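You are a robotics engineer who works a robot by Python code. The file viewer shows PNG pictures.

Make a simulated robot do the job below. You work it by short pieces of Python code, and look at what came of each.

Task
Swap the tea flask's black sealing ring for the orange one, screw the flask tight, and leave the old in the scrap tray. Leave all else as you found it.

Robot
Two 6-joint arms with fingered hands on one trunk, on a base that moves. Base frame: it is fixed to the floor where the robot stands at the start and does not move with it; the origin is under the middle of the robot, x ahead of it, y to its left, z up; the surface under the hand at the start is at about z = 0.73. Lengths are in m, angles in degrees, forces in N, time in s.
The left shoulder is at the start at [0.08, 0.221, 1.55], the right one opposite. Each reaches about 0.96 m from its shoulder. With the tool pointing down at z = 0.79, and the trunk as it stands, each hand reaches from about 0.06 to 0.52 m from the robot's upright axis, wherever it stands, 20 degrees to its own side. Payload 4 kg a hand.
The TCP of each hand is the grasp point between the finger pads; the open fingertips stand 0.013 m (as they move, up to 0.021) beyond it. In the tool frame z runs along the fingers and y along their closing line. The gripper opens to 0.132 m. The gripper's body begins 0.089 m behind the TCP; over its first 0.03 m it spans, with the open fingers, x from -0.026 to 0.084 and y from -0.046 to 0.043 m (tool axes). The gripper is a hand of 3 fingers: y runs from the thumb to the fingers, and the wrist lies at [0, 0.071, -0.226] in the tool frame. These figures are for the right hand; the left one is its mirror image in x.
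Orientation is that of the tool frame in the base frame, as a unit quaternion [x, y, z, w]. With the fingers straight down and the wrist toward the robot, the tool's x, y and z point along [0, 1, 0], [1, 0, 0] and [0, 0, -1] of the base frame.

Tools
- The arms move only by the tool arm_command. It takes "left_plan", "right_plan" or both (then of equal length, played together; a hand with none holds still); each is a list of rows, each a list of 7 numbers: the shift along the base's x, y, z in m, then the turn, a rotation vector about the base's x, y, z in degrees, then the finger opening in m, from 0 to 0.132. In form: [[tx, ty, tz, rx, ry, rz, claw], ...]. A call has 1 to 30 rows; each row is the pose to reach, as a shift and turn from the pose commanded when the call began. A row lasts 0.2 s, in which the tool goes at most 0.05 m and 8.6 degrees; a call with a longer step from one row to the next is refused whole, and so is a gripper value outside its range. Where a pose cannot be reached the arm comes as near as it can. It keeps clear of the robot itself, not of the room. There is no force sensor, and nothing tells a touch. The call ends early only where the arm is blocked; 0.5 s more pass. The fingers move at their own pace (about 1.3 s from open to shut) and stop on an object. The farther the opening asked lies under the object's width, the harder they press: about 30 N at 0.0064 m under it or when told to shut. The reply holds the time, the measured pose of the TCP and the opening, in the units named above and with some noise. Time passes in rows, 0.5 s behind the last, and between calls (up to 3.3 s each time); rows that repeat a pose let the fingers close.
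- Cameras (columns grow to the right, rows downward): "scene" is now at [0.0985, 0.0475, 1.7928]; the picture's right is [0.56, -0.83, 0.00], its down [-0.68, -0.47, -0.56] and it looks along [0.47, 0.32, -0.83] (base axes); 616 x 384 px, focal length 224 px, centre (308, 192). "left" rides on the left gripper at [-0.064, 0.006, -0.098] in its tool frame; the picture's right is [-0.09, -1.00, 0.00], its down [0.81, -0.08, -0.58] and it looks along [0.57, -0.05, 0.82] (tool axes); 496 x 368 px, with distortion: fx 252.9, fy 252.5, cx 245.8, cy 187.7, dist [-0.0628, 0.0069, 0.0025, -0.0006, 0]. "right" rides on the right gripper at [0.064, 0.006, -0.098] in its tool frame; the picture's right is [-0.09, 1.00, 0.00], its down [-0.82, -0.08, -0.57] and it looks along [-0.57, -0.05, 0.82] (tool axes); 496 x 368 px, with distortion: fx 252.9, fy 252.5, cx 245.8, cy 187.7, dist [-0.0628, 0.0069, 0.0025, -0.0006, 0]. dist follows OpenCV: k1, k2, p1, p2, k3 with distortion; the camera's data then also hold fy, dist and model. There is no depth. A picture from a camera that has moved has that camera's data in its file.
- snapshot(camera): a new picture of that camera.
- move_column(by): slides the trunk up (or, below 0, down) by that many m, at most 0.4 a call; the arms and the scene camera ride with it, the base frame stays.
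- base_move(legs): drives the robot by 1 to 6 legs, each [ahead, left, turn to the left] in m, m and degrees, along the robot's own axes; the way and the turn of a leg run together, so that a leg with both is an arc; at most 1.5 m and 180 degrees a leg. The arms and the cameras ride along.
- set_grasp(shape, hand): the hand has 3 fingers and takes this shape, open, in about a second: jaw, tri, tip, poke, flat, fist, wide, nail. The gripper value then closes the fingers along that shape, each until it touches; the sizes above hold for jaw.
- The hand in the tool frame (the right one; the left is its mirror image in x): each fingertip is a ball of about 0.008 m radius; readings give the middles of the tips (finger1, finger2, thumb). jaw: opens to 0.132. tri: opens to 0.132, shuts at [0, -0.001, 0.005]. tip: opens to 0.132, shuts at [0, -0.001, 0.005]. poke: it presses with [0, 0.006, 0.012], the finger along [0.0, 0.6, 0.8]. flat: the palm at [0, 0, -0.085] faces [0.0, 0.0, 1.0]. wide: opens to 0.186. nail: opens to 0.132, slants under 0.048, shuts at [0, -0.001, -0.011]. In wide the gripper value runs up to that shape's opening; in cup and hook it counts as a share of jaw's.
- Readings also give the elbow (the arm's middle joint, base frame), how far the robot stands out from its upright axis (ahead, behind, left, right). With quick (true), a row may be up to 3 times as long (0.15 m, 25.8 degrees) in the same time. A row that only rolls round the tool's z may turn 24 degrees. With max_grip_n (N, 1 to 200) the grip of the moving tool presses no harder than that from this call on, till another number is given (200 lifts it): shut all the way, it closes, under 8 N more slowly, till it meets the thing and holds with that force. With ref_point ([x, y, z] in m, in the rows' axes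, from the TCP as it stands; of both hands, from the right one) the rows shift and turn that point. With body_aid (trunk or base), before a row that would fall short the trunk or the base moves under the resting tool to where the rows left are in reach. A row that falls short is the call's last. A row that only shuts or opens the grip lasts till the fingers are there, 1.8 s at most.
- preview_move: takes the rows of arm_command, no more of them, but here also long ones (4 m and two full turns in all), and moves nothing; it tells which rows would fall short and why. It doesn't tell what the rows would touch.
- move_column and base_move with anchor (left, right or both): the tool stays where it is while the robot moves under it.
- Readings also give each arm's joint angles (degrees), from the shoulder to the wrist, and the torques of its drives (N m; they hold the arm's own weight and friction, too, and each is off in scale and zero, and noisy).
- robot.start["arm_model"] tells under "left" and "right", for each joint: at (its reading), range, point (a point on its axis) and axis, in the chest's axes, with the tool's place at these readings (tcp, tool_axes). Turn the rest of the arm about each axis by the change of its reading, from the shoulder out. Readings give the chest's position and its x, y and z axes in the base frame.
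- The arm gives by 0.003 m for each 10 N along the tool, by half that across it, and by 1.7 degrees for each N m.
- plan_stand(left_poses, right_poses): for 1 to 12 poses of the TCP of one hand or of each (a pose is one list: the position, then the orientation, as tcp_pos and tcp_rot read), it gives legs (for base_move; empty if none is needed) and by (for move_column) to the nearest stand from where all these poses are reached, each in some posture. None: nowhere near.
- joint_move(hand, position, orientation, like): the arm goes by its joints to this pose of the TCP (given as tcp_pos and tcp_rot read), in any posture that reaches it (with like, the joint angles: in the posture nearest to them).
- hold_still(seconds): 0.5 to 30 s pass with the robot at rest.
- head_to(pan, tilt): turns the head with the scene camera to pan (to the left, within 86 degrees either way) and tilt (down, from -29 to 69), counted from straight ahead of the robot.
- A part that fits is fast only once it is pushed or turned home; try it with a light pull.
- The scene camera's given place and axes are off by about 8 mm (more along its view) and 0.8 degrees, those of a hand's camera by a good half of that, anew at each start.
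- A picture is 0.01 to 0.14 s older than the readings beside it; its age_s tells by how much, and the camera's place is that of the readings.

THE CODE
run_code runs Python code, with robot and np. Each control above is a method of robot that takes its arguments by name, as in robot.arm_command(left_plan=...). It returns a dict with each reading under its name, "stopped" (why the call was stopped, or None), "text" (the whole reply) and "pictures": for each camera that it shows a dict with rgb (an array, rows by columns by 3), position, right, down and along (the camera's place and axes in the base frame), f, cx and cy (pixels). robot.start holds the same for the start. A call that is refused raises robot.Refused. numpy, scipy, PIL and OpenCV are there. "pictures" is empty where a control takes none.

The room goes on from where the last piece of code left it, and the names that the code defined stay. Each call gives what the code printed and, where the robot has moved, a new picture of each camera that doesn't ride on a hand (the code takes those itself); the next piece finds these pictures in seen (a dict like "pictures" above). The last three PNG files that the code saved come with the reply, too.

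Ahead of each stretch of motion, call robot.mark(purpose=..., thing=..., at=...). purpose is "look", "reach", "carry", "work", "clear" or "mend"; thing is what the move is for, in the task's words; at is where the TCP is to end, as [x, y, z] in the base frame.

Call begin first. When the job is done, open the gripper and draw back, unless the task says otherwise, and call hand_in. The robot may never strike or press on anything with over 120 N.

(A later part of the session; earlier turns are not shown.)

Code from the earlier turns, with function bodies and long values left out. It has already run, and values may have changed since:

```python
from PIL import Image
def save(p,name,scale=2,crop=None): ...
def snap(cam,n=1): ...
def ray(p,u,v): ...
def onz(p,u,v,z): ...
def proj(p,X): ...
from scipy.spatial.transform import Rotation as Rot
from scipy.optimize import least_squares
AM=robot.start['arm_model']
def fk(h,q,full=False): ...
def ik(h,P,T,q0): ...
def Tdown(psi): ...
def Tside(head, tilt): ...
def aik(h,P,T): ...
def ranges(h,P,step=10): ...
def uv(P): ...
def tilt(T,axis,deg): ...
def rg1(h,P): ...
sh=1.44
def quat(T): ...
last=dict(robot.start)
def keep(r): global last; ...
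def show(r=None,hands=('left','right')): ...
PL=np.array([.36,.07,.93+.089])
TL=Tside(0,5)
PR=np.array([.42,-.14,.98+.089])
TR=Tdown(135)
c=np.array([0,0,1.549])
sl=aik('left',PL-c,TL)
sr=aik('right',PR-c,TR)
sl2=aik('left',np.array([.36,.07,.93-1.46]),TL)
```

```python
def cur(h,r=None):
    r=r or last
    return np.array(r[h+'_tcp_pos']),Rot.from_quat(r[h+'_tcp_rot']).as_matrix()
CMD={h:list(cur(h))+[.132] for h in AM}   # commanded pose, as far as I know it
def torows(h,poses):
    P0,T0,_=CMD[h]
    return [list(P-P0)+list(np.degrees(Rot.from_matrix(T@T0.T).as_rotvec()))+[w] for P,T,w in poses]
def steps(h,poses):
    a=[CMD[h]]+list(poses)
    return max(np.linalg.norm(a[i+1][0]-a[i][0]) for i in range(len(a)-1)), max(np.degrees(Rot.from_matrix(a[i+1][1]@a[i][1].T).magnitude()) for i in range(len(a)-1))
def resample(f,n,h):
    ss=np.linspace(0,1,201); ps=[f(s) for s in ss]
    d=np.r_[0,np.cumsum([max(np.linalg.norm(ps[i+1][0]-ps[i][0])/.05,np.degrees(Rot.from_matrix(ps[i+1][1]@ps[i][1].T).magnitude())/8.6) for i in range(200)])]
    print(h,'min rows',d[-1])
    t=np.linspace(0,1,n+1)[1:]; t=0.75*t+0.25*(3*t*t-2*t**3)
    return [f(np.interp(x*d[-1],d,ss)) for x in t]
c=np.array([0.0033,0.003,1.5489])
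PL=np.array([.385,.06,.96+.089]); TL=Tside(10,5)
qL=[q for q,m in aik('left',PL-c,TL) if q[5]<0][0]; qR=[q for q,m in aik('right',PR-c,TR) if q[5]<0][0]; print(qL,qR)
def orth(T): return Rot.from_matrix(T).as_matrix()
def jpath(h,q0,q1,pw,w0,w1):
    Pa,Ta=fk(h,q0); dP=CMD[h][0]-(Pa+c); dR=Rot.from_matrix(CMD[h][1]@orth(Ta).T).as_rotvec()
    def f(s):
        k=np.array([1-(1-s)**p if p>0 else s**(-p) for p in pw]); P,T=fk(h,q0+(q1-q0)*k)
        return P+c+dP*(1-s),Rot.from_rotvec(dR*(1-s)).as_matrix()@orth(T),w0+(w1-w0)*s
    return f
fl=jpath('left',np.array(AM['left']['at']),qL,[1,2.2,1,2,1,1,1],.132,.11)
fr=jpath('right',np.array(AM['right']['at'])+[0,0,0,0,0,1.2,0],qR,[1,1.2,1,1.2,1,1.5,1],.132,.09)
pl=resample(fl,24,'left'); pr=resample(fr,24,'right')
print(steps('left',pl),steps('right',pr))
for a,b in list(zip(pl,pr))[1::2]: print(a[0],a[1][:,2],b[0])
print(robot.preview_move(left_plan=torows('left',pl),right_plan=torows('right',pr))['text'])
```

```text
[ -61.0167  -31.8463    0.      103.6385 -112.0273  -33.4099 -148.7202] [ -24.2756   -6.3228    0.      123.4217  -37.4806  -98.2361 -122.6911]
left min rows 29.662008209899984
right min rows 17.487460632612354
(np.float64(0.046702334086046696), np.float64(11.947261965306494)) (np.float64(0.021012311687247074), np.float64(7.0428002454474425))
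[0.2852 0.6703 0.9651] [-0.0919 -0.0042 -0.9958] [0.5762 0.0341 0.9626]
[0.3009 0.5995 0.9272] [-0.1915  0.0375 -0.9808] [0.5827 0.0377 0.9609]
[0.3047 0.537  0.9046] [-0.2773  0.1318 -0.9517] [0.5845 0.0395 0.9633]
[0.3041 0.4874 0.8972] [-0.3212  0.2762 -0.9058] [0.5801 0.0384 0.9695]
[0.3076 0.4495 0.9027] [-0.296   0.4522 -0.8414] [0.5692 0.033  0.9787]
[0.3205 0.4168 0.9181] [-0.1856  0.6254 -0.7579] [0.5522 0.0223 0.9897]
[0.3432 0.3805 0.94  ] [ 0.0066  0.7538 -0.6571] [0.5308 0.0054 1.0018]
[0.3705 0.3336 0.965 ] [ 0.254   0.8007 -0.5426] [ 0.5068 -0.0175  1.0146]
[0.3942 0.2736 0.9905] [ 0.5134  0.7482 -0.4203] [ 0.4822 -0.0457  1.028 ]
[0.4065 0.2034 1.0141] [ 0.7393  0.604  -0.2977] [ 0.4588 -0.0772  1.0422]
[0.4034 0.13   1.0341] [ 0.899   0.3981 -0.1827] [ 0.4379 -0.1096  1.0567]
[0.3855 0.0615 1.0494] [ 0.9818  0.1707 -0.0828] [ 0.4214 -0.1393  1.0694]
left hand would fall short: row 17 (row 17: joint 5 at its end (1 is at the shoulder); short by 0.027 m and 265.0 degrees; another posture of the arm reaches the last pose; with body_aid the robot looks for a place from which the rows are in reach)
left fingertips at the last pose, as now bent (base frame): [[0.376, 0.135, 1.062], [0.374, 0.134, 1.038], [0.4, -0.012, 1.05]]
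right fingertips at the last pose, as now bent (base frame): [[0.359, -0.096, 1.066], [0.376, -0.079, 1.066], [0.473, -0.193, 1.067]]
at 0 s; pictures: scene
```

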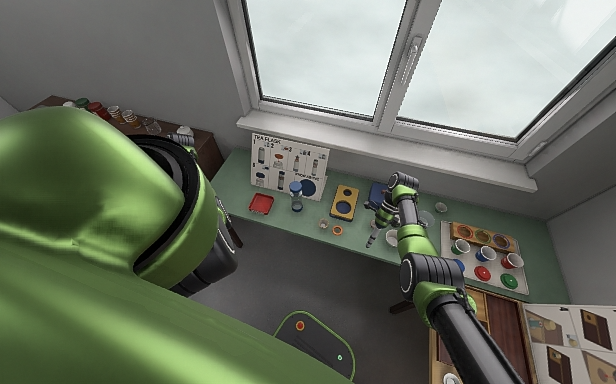

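```python
PL=np.array([.385,.075,.96+.089]); TL=Tside(0,5)
qL=[q for q,m in aik('left',PL-c,TL) if q[5]>0][0]; print(qL)
fl=jpath('left',np.array(AM['left']['at']),qL,[1.2,2.6,1,2.0,1,-1.25,1],.132,.11)
pl=resample(fl,24,'left'); pr=resample(fr,24,'right')
print(steps('left',pl),steps('right',pr))
for a,b in list(zip(pl,pr))[1::2]: print(a[0],a[1][:,2],a[1][:,1],b[0])
print(robot.preview_move(left_plan=torows('left',pl),right_plan=torows('right',pr))['text'])
```

```text
[-42.7953 -37.1022   0.     105.8354   8.3573  17.7325  85.4165]
left min rows 24.399034892558337
right min rows 17.487460632612354
(np.float64(0.05442779360026789), np.float64(9.818348508796056)) (np.float64(0.021012311687247074), np.float64(7.0428002454474425))
[0.2875 0.6863 0.9633] [ 0.0186  0.0297 -0.9994] [ 0.9992 -0.0346  0.0175] [0.5762 0.0341 0.9626]
[0.3195 0.6186 0.9085] [ 0.0687  0.0888 -0.9937] [ 0.9944 -0.086   0.0611] [0.5827 0.0377 0.9609]
[0.3477 0.5353 0.8585] [ 0.1784  0.1655 -0.9699] [ 0.9767 -0.1493  0.1541] [0.5845 0.0395 0.9633]
[0.3711 0.4357 0.8262] [ 0.3895  0.2322 -0.8913] [ 0.9146 -0.2118  0.3445] [0.5801 0.0384 0.9695]
[0.389  0.3396 0.8325] [ 0.6574  0.229  -0.7179] [ 0.7535 -0.2062  0.6242] [0.5692 0.033  0.9787]
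[0.4002 0.2688 0.8663] [ 0.8407  0.1753 -0.5123] [ 0.5306 -0.0779  0.844 ] [0.5522 0.0223 0.9897]
[0.4053 0.2141 0.9085] [ 0.9369  0.123  -0.3273] [0.3081 0.1522 0.9391] [0.5308 0.0054 1.0018]
[0.4053 0.1708 0.9491] [ 0.9771  0.0892 -0.1933] [0.138  0.4259 0.8942] [ 0.5068 -0.0175  1.0146]
[0.4016 0.1364 0.9837] [ 0.991   0.0676 -0.1154] [0.0391 0.6785 0.7336] [ 0.4822 -0.0457  1.028 ]
[0.396  0.1092 1.0114] [ 0.9955  0.0465 -0.0823] [0.001  0.8651 0.5016] [ 0.4588 -0.0772  1.0422]
[0.3899 0.0885 1.0331] [ 0.9968  0.0207 -0.0766] [-0.0013  0.9696  0.2448] [ 0.4379 -0.1096  1.0567]
[0.3852 0.0763 1.0497] [ 0.9965 -0.0024 -0.083 ] [0.0025 1.     0.0005] [ 0.4214 -0.1393  1.0694]
every row is in reach
left fingertips at the last pose, as now bent (base frame): [[0.389, 0.15, 1.063], [0.387, 0.15, 1.039], [0.387, 0.001, 1.051]]
right fingertips at the last pose, as now bent (base frame): [[0.359, -0.096, 1.066], [0.376, -0.079, 1.066], [0.473, -0.193, 1.067]]
at 0 s; pictures: scene
```

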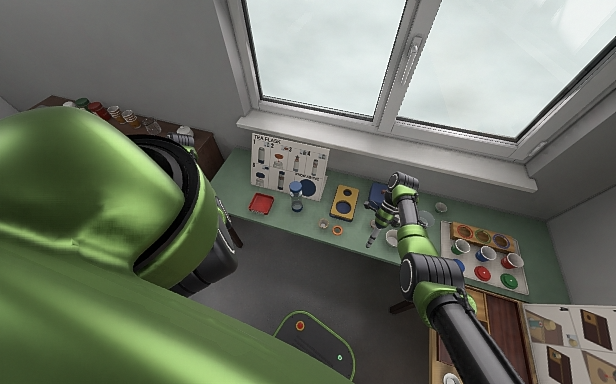

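```python
fl=jpath('left',np.array(AM['left']['at']),qL,[1.2,1.7,1,3.0,1,1.15,1],.132,.11)
pl=resample(fl,27,'left'); pr=resample(fr,27,'right')
print(steps('left',pl),steps('right',pr))
for a,b in list(zip(pl,pr))[::2]: print(a[0],uv(a[0]),a[1][:,2],b[0])
print(robot.preview_move(left_plan=torows('left',pl),right_plan=torows('right',pr))['text'])
```

```text
left min rows 25.0729025652973
right min rows 17.487460632612354
(np.float64(0.05145118107715456), np.float64(8.97480307573121)) (np.float64(0.01866267084883039), np.float64(6.264460150587628))
[0.2877 0.7339 1.0037] [0.493  0.6152 1.0037] [ 0.0462  0.0839 -0.9954] [0.5711 0.0317 0.9651]
[0.3599 0.7086 0.9841] [0.5543 0.5695 0.9841] [ 0.1854  0.2399 -0.9529] [0.5788 0.0354 0.9616]
[0.4334 0.6635 0.9733] [0.6111 0.5046 0.9733] [ 0.3722  0.3442 -0.862 ] [0.5836 0.0383 0.9611]
[0.4996 0.5976 0.972 ] [0.6548 0.422  0.972 ] [ 0.5764  0.3781 -0.7244] [0.5843 0.0396 0.9638]
[0.5498 0.5134 0.9796] [0.6776 0.3267 0.9796] [ 0.7628  0.343  -0.5482] [0.5801 0.0384 0.9695]
[0.5764 0.4164 0.9946] [0.6741 0.2261 0.9946] [ 0.9017  0.259  -0.3463] [0.5707 0.0339 0.9776]
[0.5747 0.3183 1.014 ] [0.6433 0.1331 1.014 ] [ 0.9757  0.1641 -0.1453] [0.5564 0.0252 0.9872]
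[0.5498 0.2383 1.0319] [0.5958 0.064  1.0319] [0.995  0.0999 0.0098] [0.5383 0.0117 0.9977]
[0.5135 0.1805 1.0451] [0.5439 0.0196 1.0451] [0.9921 0.073  0.1023] [ 0.5176 -0.0066  1.0088]
[0.4757 0.1421 1.0528] [ 0.4964 -0.0058  1.0528] [0.9888 0.068  0.1328] [ 0.4958 -0.0295  1.0205]
[0.4422 0.1172 1.0555] [ 0.457  -0.0196  1.0555] [0.9914 0.0655 0.1135] [ 0.4742 -0.0559  1.0327]
[0.4155 0.1001 1.0551] [ 0.4265 -0.028   1.0551] [0.9967 0.0528 0.0614] [ 0.4539 -0.0845  1.0455]
[0.3963 0.0868 1.0531] [ 0.4042 -0.035   1.0531] [ 0.9996  0.0271 -0.0068] [ 0.4358 -0.1131  1.0583]
[0.3852 0.0763 1.0497] [ 0.3904 -0.0417  1.0497] [ 0.9965 -0.0024 -0.083 ] [ 0.4214 -0.1393  1.0694]
every row is in reach
left fingertips at the last pose, as now bent (base frame): [[0.389, 0.15, 1.063], [0.387, 0.15, 1.039], [0.387, 0.001, 1.051]]
right fingertips at the last pose, as now bent (base frame): [[0.359, -0.096, 1.066], [0.376, -0.079, 1.066], [0.473, -0.193, 1.067]]
at 0 s; pictures: scene
```

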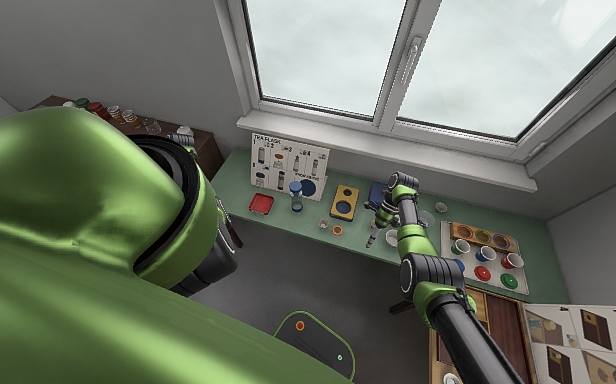

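```python
def linepath(h,q0,q1,w0,w1,bow=(0,0,0)):
    Pa,Ta=fk(h,q0); Pb,Tb=fk(h,q1); dP=CMD[h][0]-(Pa+c); dR=Rot.from_matrix(CMD[h][1]@orth(Ta).T).as_rotvec()
    ss=np.linspace(0,1,41); Q=[]; x=q0[[0,1,3]].copy()
    for s in ss:
        q=q0+(q1-q0)*s; tgt=Pa+(Pb-Pa)*s+np.array(bow)*4*s*(1-s)
        def g(x):
            q[[0,1,3]]=x; return fk(h,q)[0]-tgt
        x=least_squares(g,x,x_scale=50).x; q[[0,1,3]]=x; Q.append(q.copy())
    Q=np.array(Q); print(Q[::5].round(0))
    def f(s):
        P,T=fk(h,np.array([np.interp(s,ss,Q[:,j]) for j in range(7)]))
        return P+c+dP*(1-s),Rot.from_rotvec(dR*(1-s)).as_matrix()@orth(T),w0+(w1-w0)*s
    return f
fl=linepath('left',np.array(AM['left']['at']),qL,.132,.11,(0.05,0,-.03))
pl=resample(fl,27,'left'); pr=resample(fr,27,'right')
print(steps('left',pl),steps('right',pr))
for a,b in list(zip(pl,pr))[::3]: print(a[0],uv(a[0]),a[1][:,2],b[0])
print(robot.preview_move(left_plan=torows('left',pl),right_plan=torows('right',pr))['text'])
```

```text
[[  65.   31.    0.   64.  -38. -110.  -74.]
 [  58.    2.    0.  102.  -32.  -94.  -54.]
 [  50.  -15.    0.  113.  -27.  -78.  -34.]
 [  40.  -28.    0.  116.  -21.  -62.  -14.]
 [  27.  -36.    0.  116.  -15.  -46.    6.]
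 [  11.  -40.    0.  114.   -9.  -30.   26.]
 [  -8.  -42.    0.  111.   -3.  -14.   46.]
 [ -27.  -40.    0.  108.    3.    2.   66.]
 [ -43.  -37.    0.  106.    8.   18.   85.]]
left min rows 23.016915592249276
right min rows 17.487460632612354
(np.float64(0.03674288338212668), np.float64(8.24034233840991)) (np.float64(0.01866267084883039), np.float64(6.264460150587628))
[0.2598 0.7321 1.0129] [0.4657 0.6217 1.0129] [ 0.0426  0.0867 -0.9953] [0.5711 0.0317 0.9651]
[0.2812 0.6847 1.0091] [0.4721 0.5701 1.0091] [ 0.215   0.3583 -0.9085] [0.5816 0.037  0.9609]
[0.3158 0.6001 1.0029] [0.48   0.479  1.0029] [ 0.4606  0.5421 -0.7028] [0.5843 0.0396 0.9638]
[0.3494 0.4961 1.0004] [0.4811 0.3698 1.0004] [ 0.6867  0.5737 -0.4465] [0.576  0.0366 0.9733]
[0.3726 0.3953 1.0035] [0.4733 0.2667 1.0035] [ 0.8284  0.5108 -0.23  ] [0.5564 0.0252 0.9872]
[0.3854 0.3057 1.011 ] [0.4589 0.1772 1.011 ] [ 0.9091  0.4058 -0.0938] [0.5282 0.0032 1.0032]
[0.3907 0.2285 1.0208] [0.441  0.102  1.0208] [ 0.9563  0.2899 -0.0375] [ 0.4958 -0.0295  1.0205]
[0.3909 0.1628 1.0318] [0.4216 0.0392 1.0318] [ 0.9836  0.1765 -0.0371] [ 0.4638 -0.07    1.039 ]
[0.388  0.1075 1.0428] [ 0.4024 -0.0128  1.0428] [ 0.9957  0.067  -0.0632] [ 0.4358 -0.1131  1.0583]
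left hand would fall short: row 10, 11, 12, 13, 14, 15, 16, 17, 18, 19, 20, 21, 22, 23, 24, 25, 26, 27 (row 10: the arm would meet the robot's body; short by 0.015 m and 3.0 degrees; another posture of the arm reaches the last pose; with body_aid the robot looks for a place from which the rows are in reach)
left fingertips at the last pose, as now bent (base frame): [[0.389, 0.15, 1.063], [0.387, 0.15, 1.039], [0.387, 0.001, 1.051]]
right fingertips at the last pose, as now bent (base frame): [[0.359, -0.096, 1.066], [0.376, -0.079, 1.066], [0.473, -0.193, 1.067]]
at 0 s; pictures: scene
```

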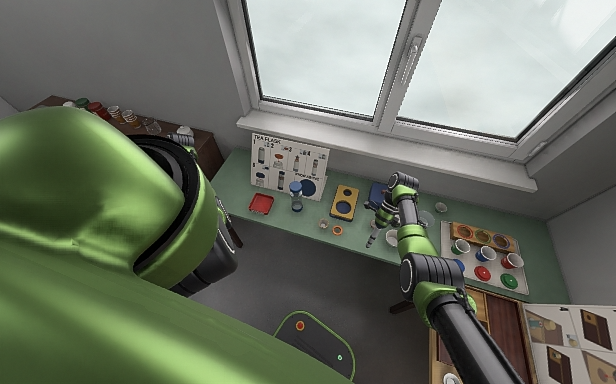

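```python
for bow in [(0.11,0,-.06),(0.11,0,-.11),(0.09,0,-.14)]:
    fl=linepath('left',np.array(AM['left']['at']),qL,.132,.11,bow)
    pl=resample(fl,27,'left')
    t=robot.preview_move(left_plan=torows('left',pl),right_plan=torows('right',pr))['text']; print(bow,steps('left',pl),t.split('\n')[0])
    if t.startswith('every'): break
for a in pl[::2]: print(uv(a[0]),uv(a[0]+.08*a[1][:,1]),uv(a[0]-.08*a[1][:,1]))
```

```text
[[  65.   31.    0.   64.  -38. -110.  -74.]
 [  55.    4.    0.   97.  -32.  -94.  -54.]
 [  45.  -10.    0.  106.  -27.  -78.  -34.]
 [  35.  -20.    0.  107.  -21.  -62.  -14.]
 [  23.  -27.    0.  106.  -15.  -46.    6.]
 [   9.  -31.    0.  105.   -9.  -30.   26.]
 [  -7.  -34.    0.  104.   -3.  -14.   46.]
 [ -25.  -36.    0.  104.    3.    2.   66.]
 [ -43.  -37.    0.  106.    8.   18.   85.]]
left min rows 22.87764977501292
(0.11, 0, -0.06) (np.float64(0.03833484218774233), np.float64(8.19180219027652)) left hand would fall short: row 12, 13, 14, 15, 16, 17, 18, 19, 20, 21, 22, 23, 24, 25, 26, 27 (row 12: the arm would meet the robot's body; short by 0.008 m and 2.0 degrees; another posture of the arm reaches the last pose; with body_aid the robot looks for a place from which the rows are in reach)
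[[  65.   31.    0.   64.  -38. -110.  -74.]
 [  55.    6.    0.   92.  -32.  -94.  -54.]
 [  45.   -8.    0.   99.  -27.  -78.  -34.]
 [  35.  -17.    0.  100.  -21.  -62.  -14.]
 [  23.  -23.    0.   98.  -15.  -46.    6.]
 [   9.  -28.    0.   97.   -9.  -30.   26.]
 [  -7.  -31.    0.   98.   -3.  -14.   46.]
 [ -25.  -35.    0.  101.    3.    2.   66.]
 [ -43.  -37.    0.  106.    8.   18.   85.]]
left min rows 22.137402613297663
(0.11, 0, -0.11) (np.float64(0.03999597170151045), np.float64(7.927150863620681)) left hand would fall short: row 13, 14, 15, 16, 17, 18, 19, 20, 21, 22, 23, 24, 25, 26, 27 (row 13: the arm would meet the robot's body; short by 0.015 m and 4.0 degrees; another posture of the arm reaches the last pose; with body_aid the robot looks for a place from which the rows are in reach)
[[  65.   31.    0.   64.  -38. -110.  -74.]
 [  56.    7.    0.   90.  -32.  -94.  -54.]
 [  47.   -7.    0.   96.  -27.  -78.  -34.]
 [  37.  -17.    0.   96.  -21.  -62.  -14.]
 [  25.  -23.    0.   95.  -15.  -46.    6.]
 [  10.  -28.    0.   94.   -9.  -30.   26.]
 [  -8.  -32.    0.   96.   -3.  -14.   46.]
 [ -26.  -35.    0.  100.    3.    2.   66.]
 [ -43.  -37.    0.  106.    8.   18.   85.]]
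left min rows 21.62947822690238
(0.09, 0, -0.14) (np.float64(0.040602675327126005), np.float64(7.744766455645647)) left hand would fall short: row 13, 14, 15, 16, 17, 18, 19, 20, 21, 22, 23, 24, 25, 26, 27 (row 13: the arm would meet the robot's body; short by 0.024 m and 6.0 degrees; another posture of the arm reaches the last pose; with body_aid the robot looks for a place from which the rows are in reach)
[0.4685 0.6175 1.0059] [0.5445 0.5928 1.009 ] [0.3925 0.6422 1.0027]
[0.4813 0.5753 0.9806] [0.5555 0.5477 0.9919] [0.4071 0.6028 0.9693]
[0.4973 0.5124 0.9475] [0.5676 0.482  0.9708] [0.4271 0.5428 0.9242]
[0.5103 0.4388 0.918 ] [0.5734 0.4084 0.9566] [0.4471 0.4692 0.8794]
[0.5165 0.3642 0.8991] [0.5691 0.3386 0.9537] [0.4639 0.3897 0.8444]
[0.5153 0.2941 0.8924] [0.5549 0.2786 0.9602] [0.4757 0.3096 0.8246]
[0.5077 0.2299 0.8966] [0.5339 0.229  0.9722] [0.4815 0.2309 0.8211]
[0.4951 0.1726 0.9096] [0.5104 0.1892 0.9863] [0.4798 0.1559 0.8328]
[0.4792 0.1223 0.9286] [0.4879 0.1573 1.    ] [0.4704 0.0872 0.8573]
[0.4614 0.0787 0.9516] [0.4685 0.1303 1.0123] [0.4544 0.027  0.891 ]
[0.4429 0.0411 0.9765] [0.4523 0.1056 1.023 ] [ 0.4336 -0.0233  0.9301]
[0.4245 0.0089 1.0019] [0.4384 0.0815 1.0325] [ 0.4106 -0.0637  0.9713]
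[ 0.4068 -0.0186  1.0267] [0.426  0.0576 1.0413] [ 0.3877 -0.0949  1.012 ]
[ 0.3904 -0.0417  1.0497] [0.4144 0.0346 1.0498] [ 0.3664 -0.1181  1.0497]
at 0 s; pictures: scene
```

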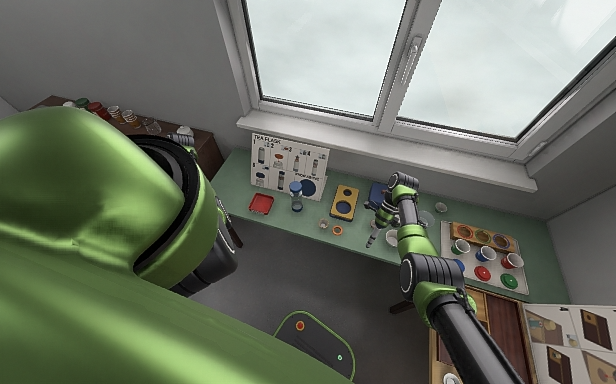

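```python
fl=jpath('left',np.array(AM['left']['at']),qL,[1.25,2.7,1,3.4,1,-1.15,1],.132,.11)
pl=resample(fl,28,'left'); pr=resample(fr,28,'right')
t=robot.preview_move(left_plan=torows('left',pl),right_plan=torows('right',pr))['text']; print(steps('left',pl),t.split('\n')[0])
for a in pl[::2]: print(uv(a[0]),uv(a[0]+.08*a[1][:,1]),uv(a[0]-.08*a[1][:,1]))
```

```text
left min rows 23.90063587920018
right min rows 17.487460632612354
(np.float64(0.046322227294864814), np.float64(8.247726019497927)) every row is in reach
[0.4749 0.6068 0.9966] [0.5508 0.5815 0.9978] [0.399  0.6321 0.9953]
[0.4978 0.5505 0.9572] [0.572  0.5211 0.9624] [0.4236 0.5799 0.952 ]
[0.5173 0.4824 0.921 ] [0.5886 0.4481 0.9326] [0.4459 0.5166 0.9094]
[0.5301 0.4026 0.8934] [0.5965 0.3636 0.9149] [0.4636 0.4416 0.8719]
[0.533  0.3137 0.8804] [0.5913 0.272  0.9159] [0.4747 0.3554 0.8449]
[0.5235 0.223  0.8866] [0.5698 0.1846 0.9393] [0.4772 0.2614 0.8338]
[0.505  0.1489 0.9073] [0.5388 0.1223 0.9748] [0.4713 0.1755 0.8398]
[0.4832 0.0936 0.9336] [0.5071 0.0856 1.0095] [0.4592 0.1016 0.8576]
[0.4617 0.0532 0.9596] [0.4799 0.0669 1.0363] [0.4434 0.0396 0.8829]
[0.4424 0.0235 0.9827] [0.4589 0.0581 1.0529] [ 0.4258 -0.0111  0.9125]
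[0.4258 0.001  1.0023] [0.4435 0.0532 1.0603] [ 0.408  -0.0511  0.9443]
[ 0.4118 -0.0165  1.0186] [0.4321 0.0484 1.0609] [ 0.3916 -0.0814  0.9764]
[ 0.4006 -0.0301  1.0325] [0.4233 0.0425 1.0574] [ 0.3779 -0.1026  1.0075]
[ 0.3925 -0.0395  1.0444] [0.4165 0.0364 1.0523] [ 0.3684 -0.1153  1.0364]
at 0 s; pictures: scene
```

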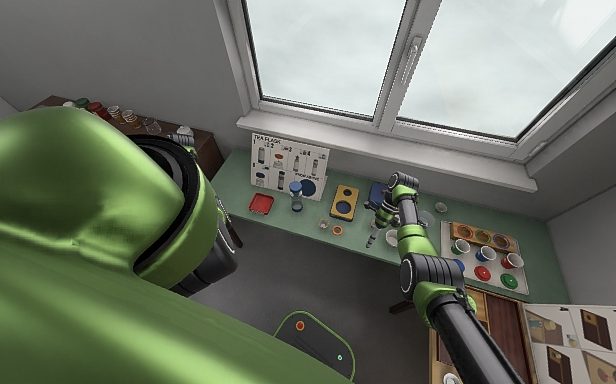

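```python
def go(left=None,right=None,**kw):
    a={}
    n=max(len(left or []),len(right or []))
    if left: left=list(left)+[left[-1]]*(n-len(left)); a['left_plan']=torows('left',left)
    if right: right=list(right)+[right[-1]]*(n-len(right)); a['right_plan']=torows('right',right)
    r=keep(robot.arm_command(**a,**kw))
    if left: CMD['left']=list(left[-1])
    if right: CMD['right']=list(right[-1])
    if r['stopped'] or 'short' in r['text'] or 'block' in r['text']: print('!!',r['text'])
    for h,pp in (('left',left),('right',right)):
        if pp:
            P,T=cur(h); print(h,'err mm',((P-CMD[h][0])*1000).round(1),'deg',np.degrees(Rot.from_matrix(T@CMD[h][1].T).as_rotvec()).round(1),'w',r[h+'_gripper_width'])
    return r
fl0=jpath('left',np.array(AM['left']['at']),qL,[1.25,2.7,1,3.0,1,-1.17,1],.132,.10)
fl=lambda s:(fl0(s)[0],fl0(s)[1],.10+.032*(1-s)**4)
pl=resample(fl,28,'left')
t=robot.preview_move(left_plan=torows('left',pl),right_plan=torows('right',pr))['text']; print(steps('left',pl),t.split('\n')[0])
assert t.startswith('every')
robot.mark(purpose='reach',thing='tea flask',at=PL.tolist())
r=go(pl,pr); print(r['text']); print(r['pictures'].keys())
```

```text
left min rows 24.0608143067532
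(np.float64(0.046609677366110394), np.float64(8.302798922007758)) every row is in reach
left err mm [-2.2 -1.1  1.5] deg [-0.2  0.3 -0. ] w 0.0993
right err mm [-1.1 -0.8  0.2] deg [0.2 0.  0.1] w 0.0898
time: 7.2
left_tcp_pos: [0.383, 0.0752, 1.0512]
left_tcp_rot: [0.0, 0.738, -0.002, 0.675]
left_gripper_width: 0.0993
left_shape: jaw
left_fingertips: [[-0.0111, 0.0582, 0.0052], [0.0118, 0.0582, 0.0046], [-0.0004, -0.0585, 0.0041]]
left_joint angles: [-43.6, -37.6, 0.0, 106.6, 10.8, 17.4, 83.2]
left_joint torques: [0.63, -3.9, -0.82, 8.55, 0.02, 0.84, -0.08]
left_elbow: [-0.0622, 0.3579, 1.2324]
right_tcp_pos: [0.4203, -0.1401, 1.0696]
right_tcp_rot: [-0.384, 0.923, 0.001, 0.003]
right_gripper_width: 0.0898
right_shape: jaw
right_fingertips: [[0.012, 0.0539, 0.0053], [-0.011, 0.0526, 0.0051], [-0.0002, -0.0539, 0.0032]]
right_joint angles: [-24.1, -6.6, 0.0, 123.9, -37.2, -98.1, -122.7]
right_joint torques: [-0.63, 5.41, -0.44, 9.76, -0.54, 0.41, -0.06]
right_elbow: [0.0745, -0.223, 1.1741]
left joints allow a turn about the tool's z of: [10.0, -150.0]
right joints allow a turn about the tool's z of: [20.0, -50.0]
trunk travel left (down, up): [-0.802, 0.038]
robot x, y, heading: [0.0008, 0.0006, 0.1]
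stands out: [0.482, 0.29, 0.438, 0.315]
chest position: [0.001, 0.0016, 1.549]
chest axes: [[1.0, 0.0, -0.0007], [0.0, 1.0, -0.0004], [0.0007, 0.0004, 1.0]]
head pan, tilt: [34.3, 55.5]
dict_keys([])
at 7 s; pictures: scene
```

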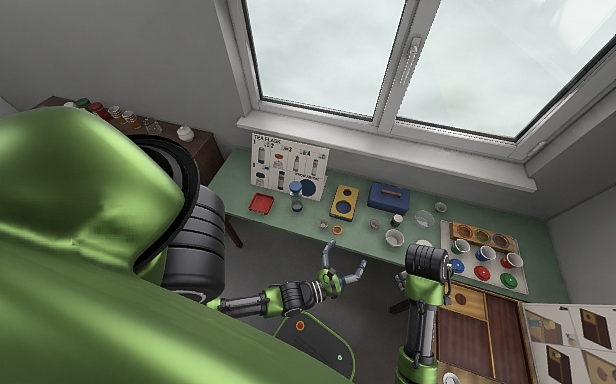

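```python
S1=snap('scene',4); L1=snap('left',3); R1=snap('right',3)
robot.mark(purpose='reach',thing='tea flask',at=[0.46,0.49,1.05])
r=keep(robot.base_move(legs=[[0.159,0.282,17.2]])); show()
robot.mark(purpose='look',thing='tea flask')
r=keep(robot.head_to(pan=0,tilt=58))
S2=snap('scene',4); L2=snap('left',4); R2=snap('right',4)
save(L2,'l.png',2.5); save(R2,'r.png',2.5)
```

```text
t 9.8 stopped None base [0.1212, 0.3015, 17.2] chest [0.12, 0.3018, 1.5508]
left [0.4629, 0.4858, 1.0507] [-0.109, 0.73, 0.098, 0.667] w 0.0993 q [-43.6, -37.5, 0.0, 106.6, 10.9, 17.3, 83.1] tq [0.96, -4.5, -0.71, 8.43, -0.14, 0.96, 0.01]
right [0.5615, 0.2892, 1.0697] [-0.516, 0.856, -0.001, 0.002] w 0.0898 q [-24.2, -6.6, 0.0, 123.8, -37.3, -98.3, -122.8] tq [-0.72, 5.58, -0.16, 9.51, -0.49, 0.31, -0.11]
at 11 s; pictures: scene, l.png, r.png
```

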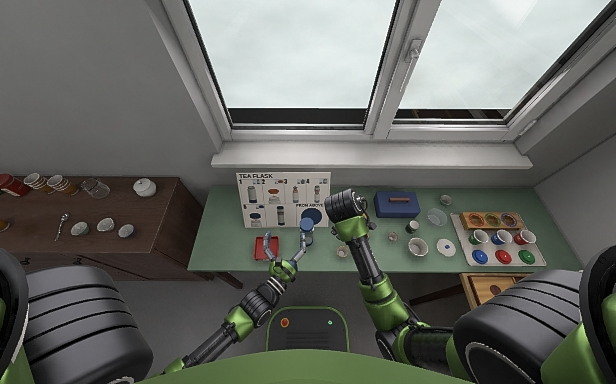

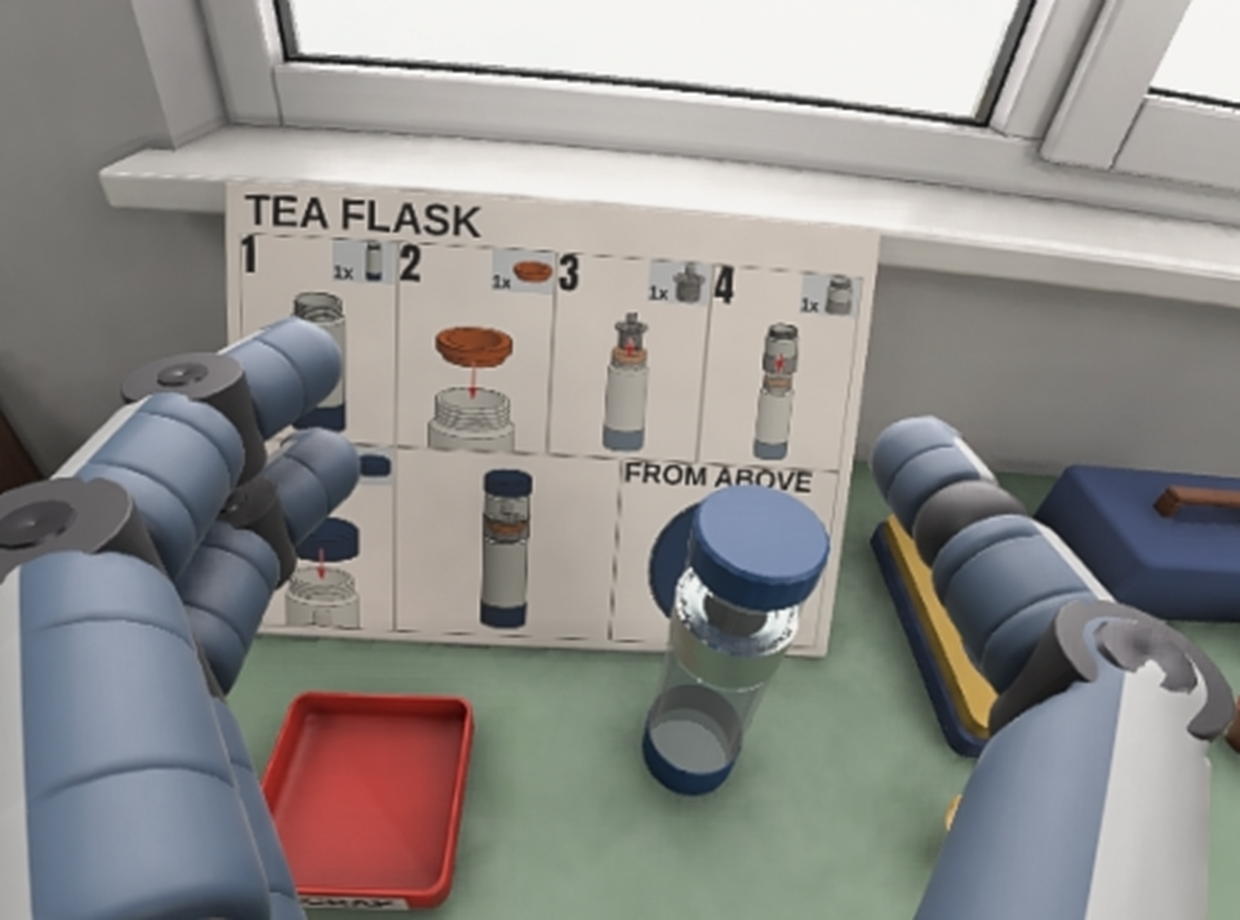

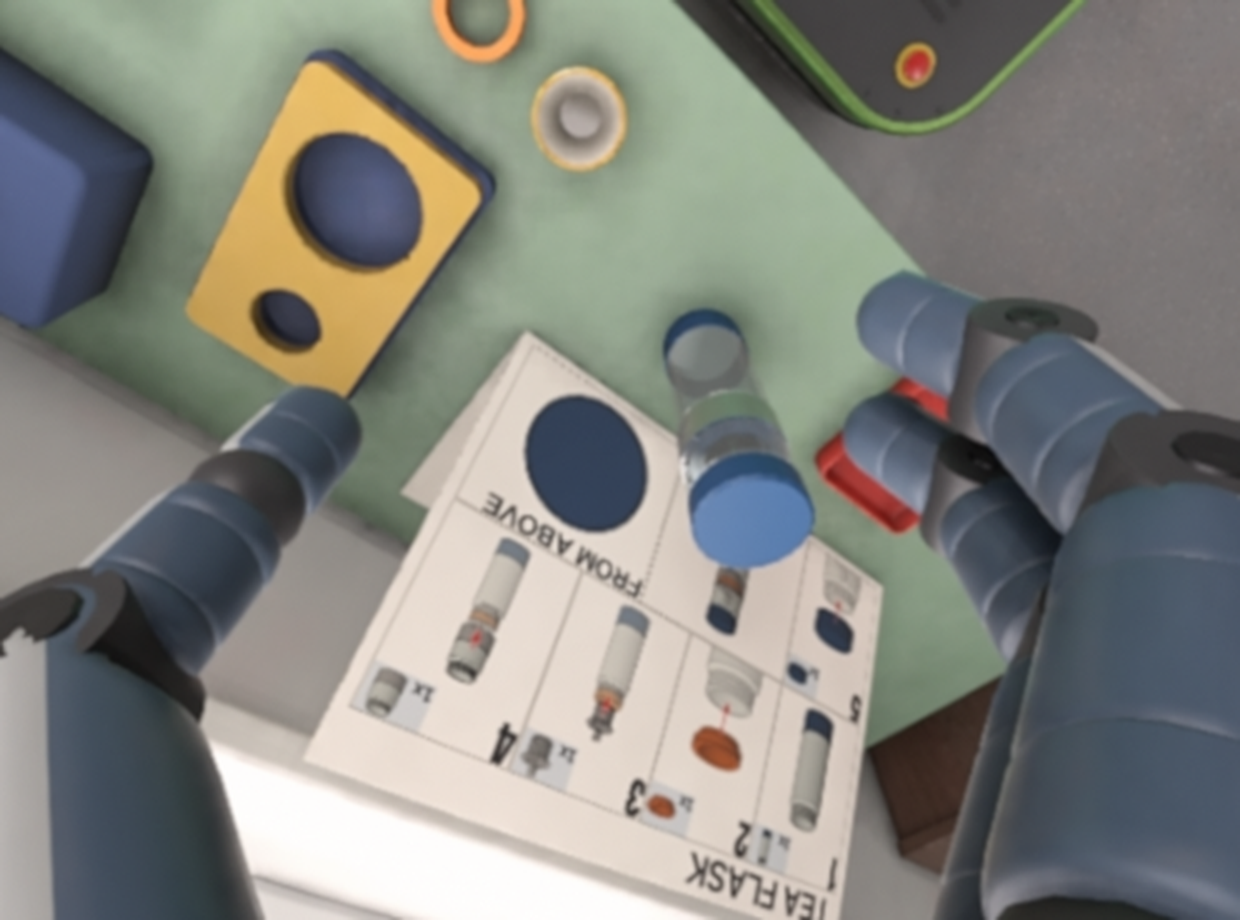

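```python
robot.mark(purpose='reach',thing='tea flask',at=[0.463,0.486,0.96])
r=keep(robot.move_column(by=-0.09)); show()
S3=snap('scene',4); L3=snap('left',8); R3=snap('right',8)
save(L3,'l.png',2.5); save(R3,'r.png',2.5); save(L3,'l2.png',6,(150,20,370,200))
```

```text
t 13.1 stopped None base [0.1212, 0.3014, 17.2] chest [0.1193, 0.3001, 1.4595]
left [0.4625, 0.485, 0.9598] [-0.109, 0.73, 0.099, 0.667] w 0.0993 q [-43.5, -37.6, 0.0, 106.6, 10.7, 17.4, 83.3] tq [1.49, -3.94, -0.85, 7.36, -0.21, 1.05, -0.06]
right [0.5605, 0.2882, 0.9805] [-0.516, 0.856, 0.0, 0.002] w 0.0898 q [-24.2, -6.6, 0.0, 124.0, -37.4, -98.4, -122.9] tq [-1.56, 4.81, 0.13, 8.99, -0.55, 0.41, -0.03]
at 13 s; pictures: scene, l.png, r.png, l2.png
```

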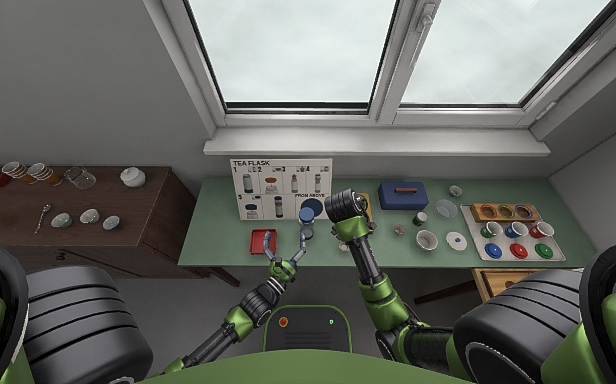

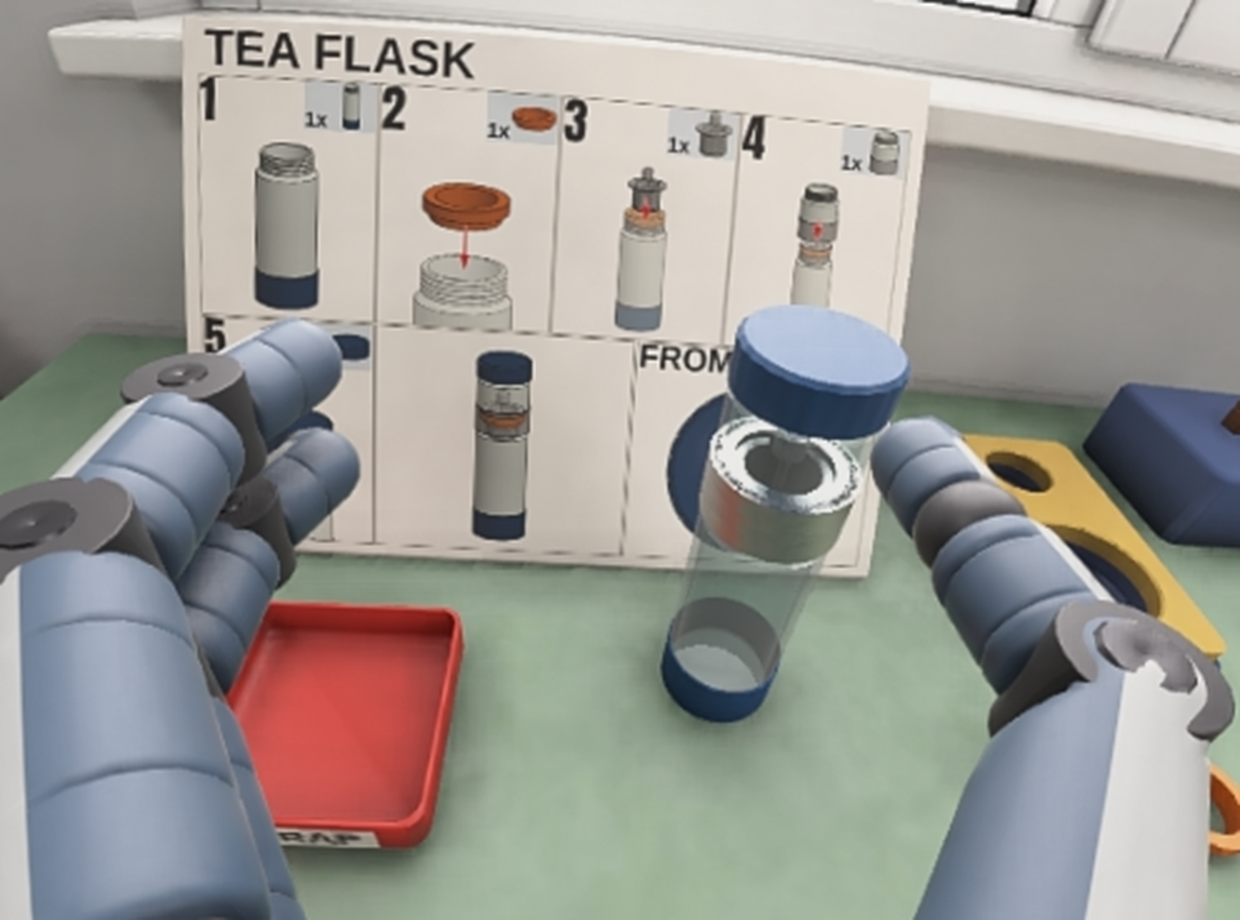

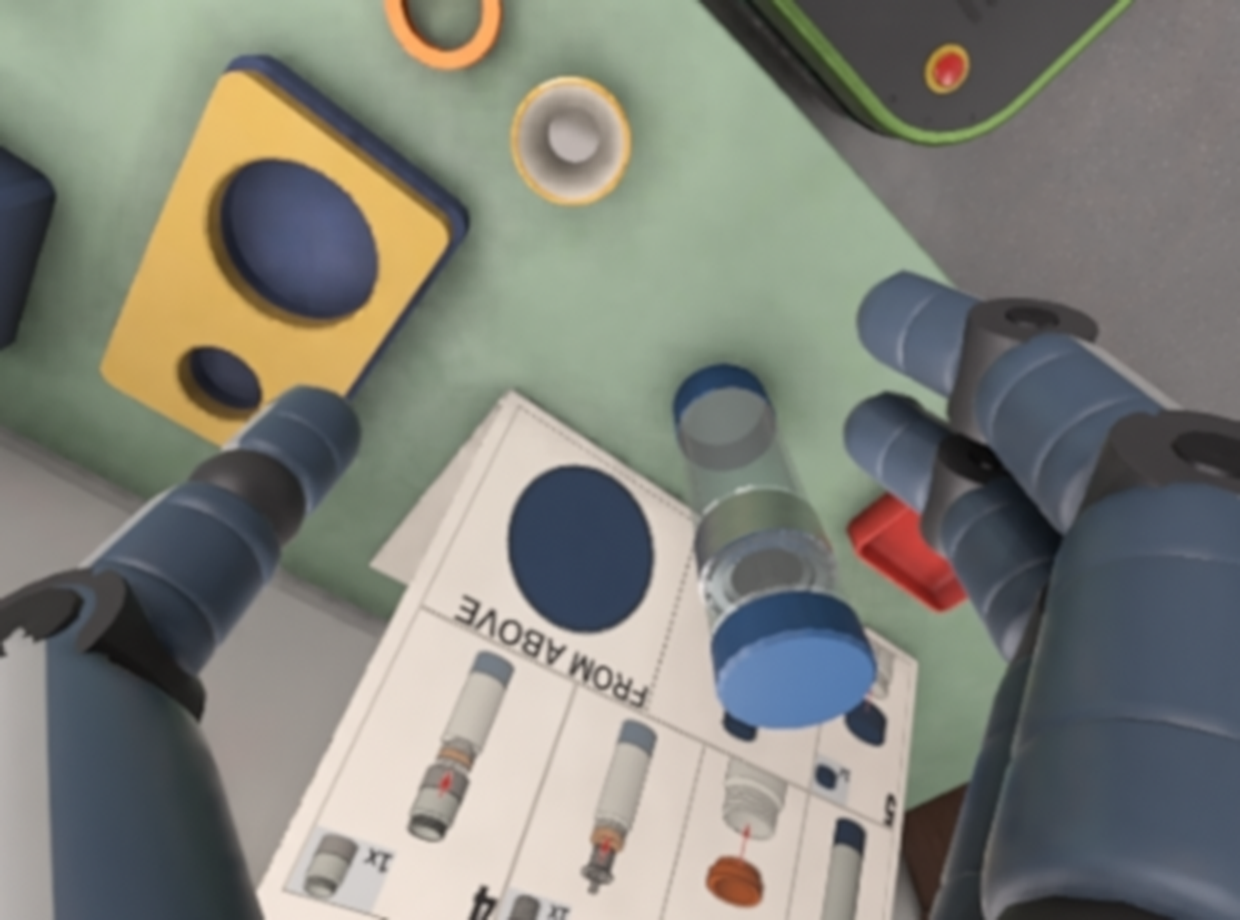

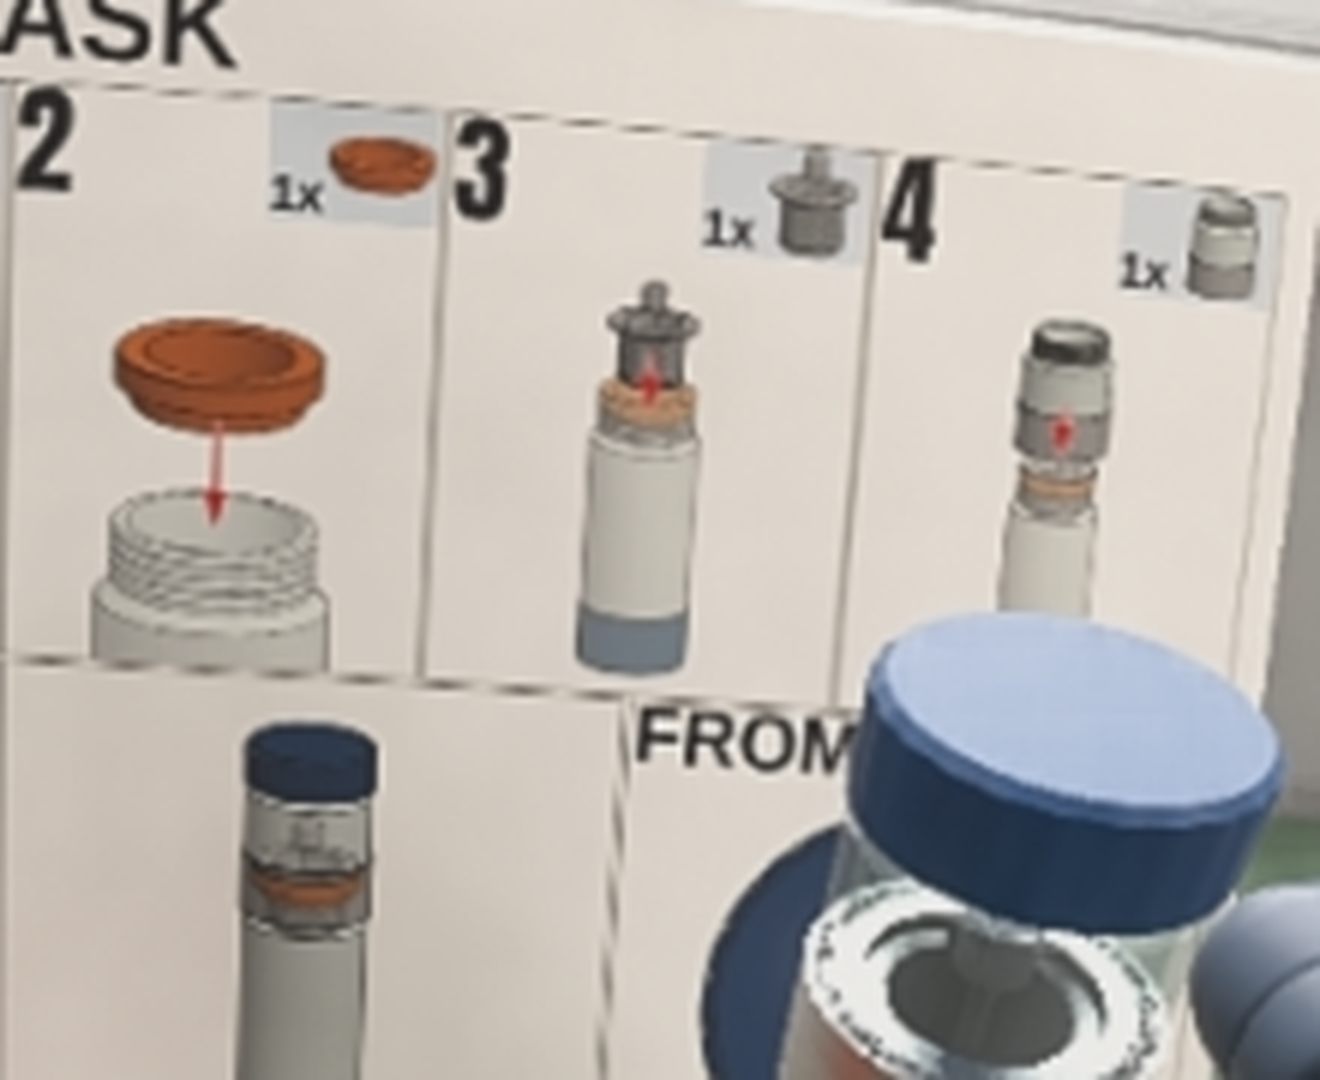

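```python
from PIL import ImageDraw
def tri(obs):
    A=np.zeros((3,3)); b=np.zeros(3)
    for p,u,v in obs:
        d=ray(p,u,v); M=np.eye(3)-np.outer(d,d); A+=M; b+=M@p['position']
    X=np.linalg.solve(A,b); return X,[ (proj(p,X)[0]-[u,v]).round(1).tolist() for p,u,v in obs]
k=lambda p,u,v,s=2.5:(p,(u+.5)/s-.5,(v+.5)/s-.5)
print('lidtop',tri([k(L3,822,350),k(R3,795,678),k(L2,762,535),k(R2,752,521)]))
print('cardcorner',tri([k(L3,868,577),k(R3,513,391),k(L2,826,657),k(R2,528,331)]))
print('inner bottom',tri([k(L3,720,672),k(R3,720,408),k(L2,690,748),k(R2,703,349)]))
def circ(C,r,n=72,a0=0,a1=360):
    a=np.radians(np.linspace(a0,a1,n)); return np.array(C)+r*np.stack([np.cos(a),np.sin(a),0*a],1)
def overlay(p,curves,name,scale=5,crop=None,gamma=1):
    a=p['rgb']; crop=crop or (0,0,a.shape[1],a.shape[0]); a=a[crop[1]:crop[3],crop[0]:crop[2]]
    if gamma!=1: a=(255*(a/255.)**gamma).astype(np.uint8)
    im=Image.fromarray(a).resize((int(a.shape[1]*scale),int(a.shape[0]*scale)),Image.BICUBIC); d=ImageDraw.Draw(im)
    for cv in curves:
        for u,v in (proj(p,cv)-crop[:2]+.5)*scale: d.ellipse([u-1.2,v-1.2,u+1.2,v+1.2],fill=(255,0,0))
    if name: im.save(name)
    return im
save(L3,'l.png',6,(240,110,390,300)); save(R3,'r.png',6,(240,130,380,305))
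```

```text
lidtop (array([0.5805, 0.4406, 0.9301]), [[0.6, 3.1], [-1.2, 2.0], [0.8, 1.7], [0.6, 2.3]])
cardcorner (array([0.6829, 0.355 , 0.732 ]), [[0.5, 1.8], [-1.3, 1.6], [0.8, 1.5], [0.3, 1.8]])
inner bottom (array([0.5813, 0.437 , 0.73  ]), [[-0.3, 1.1], [-1.0, 1.7], [1.1, 1.8], [0.1, 0.8]])
at 13 s; pictures: l.png, r.png
```

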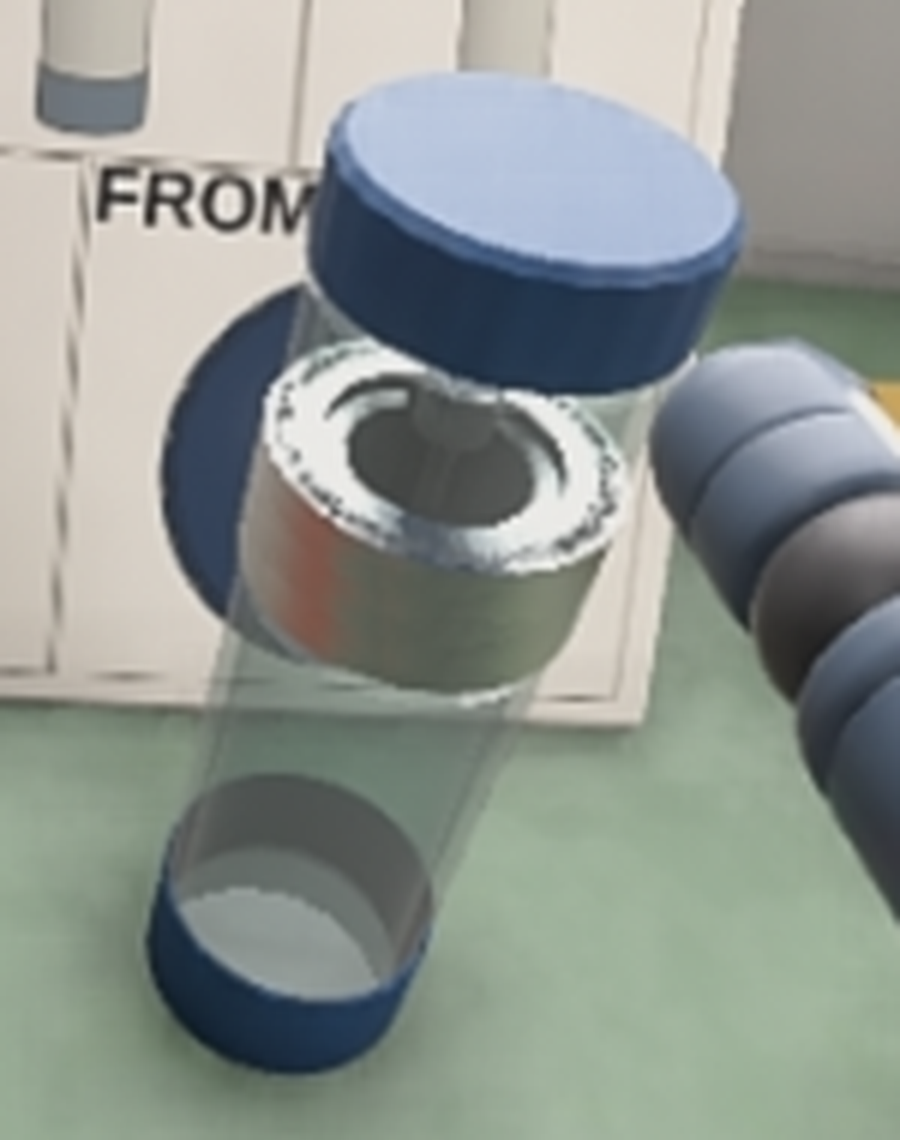

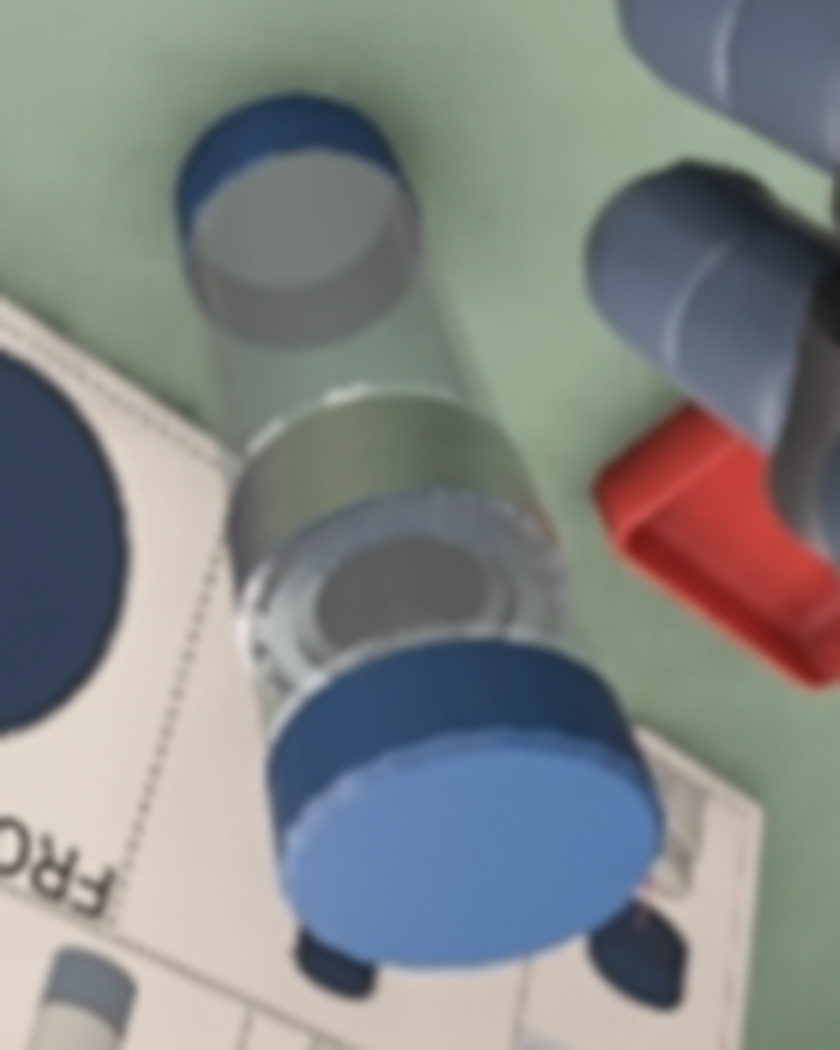

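```python
def sphere(p,C,r,n=40):
    d=C-p['position']; D=np.linalg.norm(d); d/=D; a=np.cross(d,[0,0,1.]); a/=np.linalg.norm(a); b=np.cross(d,a)
    t=np.linspace(0,2*np.pi,n)[:,None]; return C-d*r*r/D+r*np.sqrt(1-r*r/D/D)*(a*np.cos(t)+b*np.sin(t))
rd3=last
for h,p,nm in (('left',L3,'l.png'),('right',R3,'r.png')):
    P,T=cur(h); print(h,T.T@(p['position']-P),T.T@p['right'],T.T@p['down'],T.T@p['along'],last[h+'_fingertips'])
    overlay(p,[sphere(p,P+T@np.array(f),.008) for f in last[h+'_fingertips']],nm,4,(60,90,430,260))
```

```text
left [-0.0654  0.0047 -0.0992] [-0.0941 -0.9955 -0.0012] [ 0.8151 -0.0764 -0.5743] [ 0.5717 -0.055   0.8186] [[-0.0111, 0.0582, 0.0052], [0.0118, 0.0582, 0.0046], [-0.0004, -0.0585, 0.0041]]
right [ 0.0639  0.0049 -0.0971] [-0.0906  0.996  -0.0009] [-0.8154 -0.0747 -0.5741] [-0.5718 -0.0512  0.8188] [[0.012, 0.0539, 0.0053], [-0.011, 0.0526, 0.0051], [-0.0002, -0.0539, 0.0032]]
at 13 s; pictures: l.png, r.png
```

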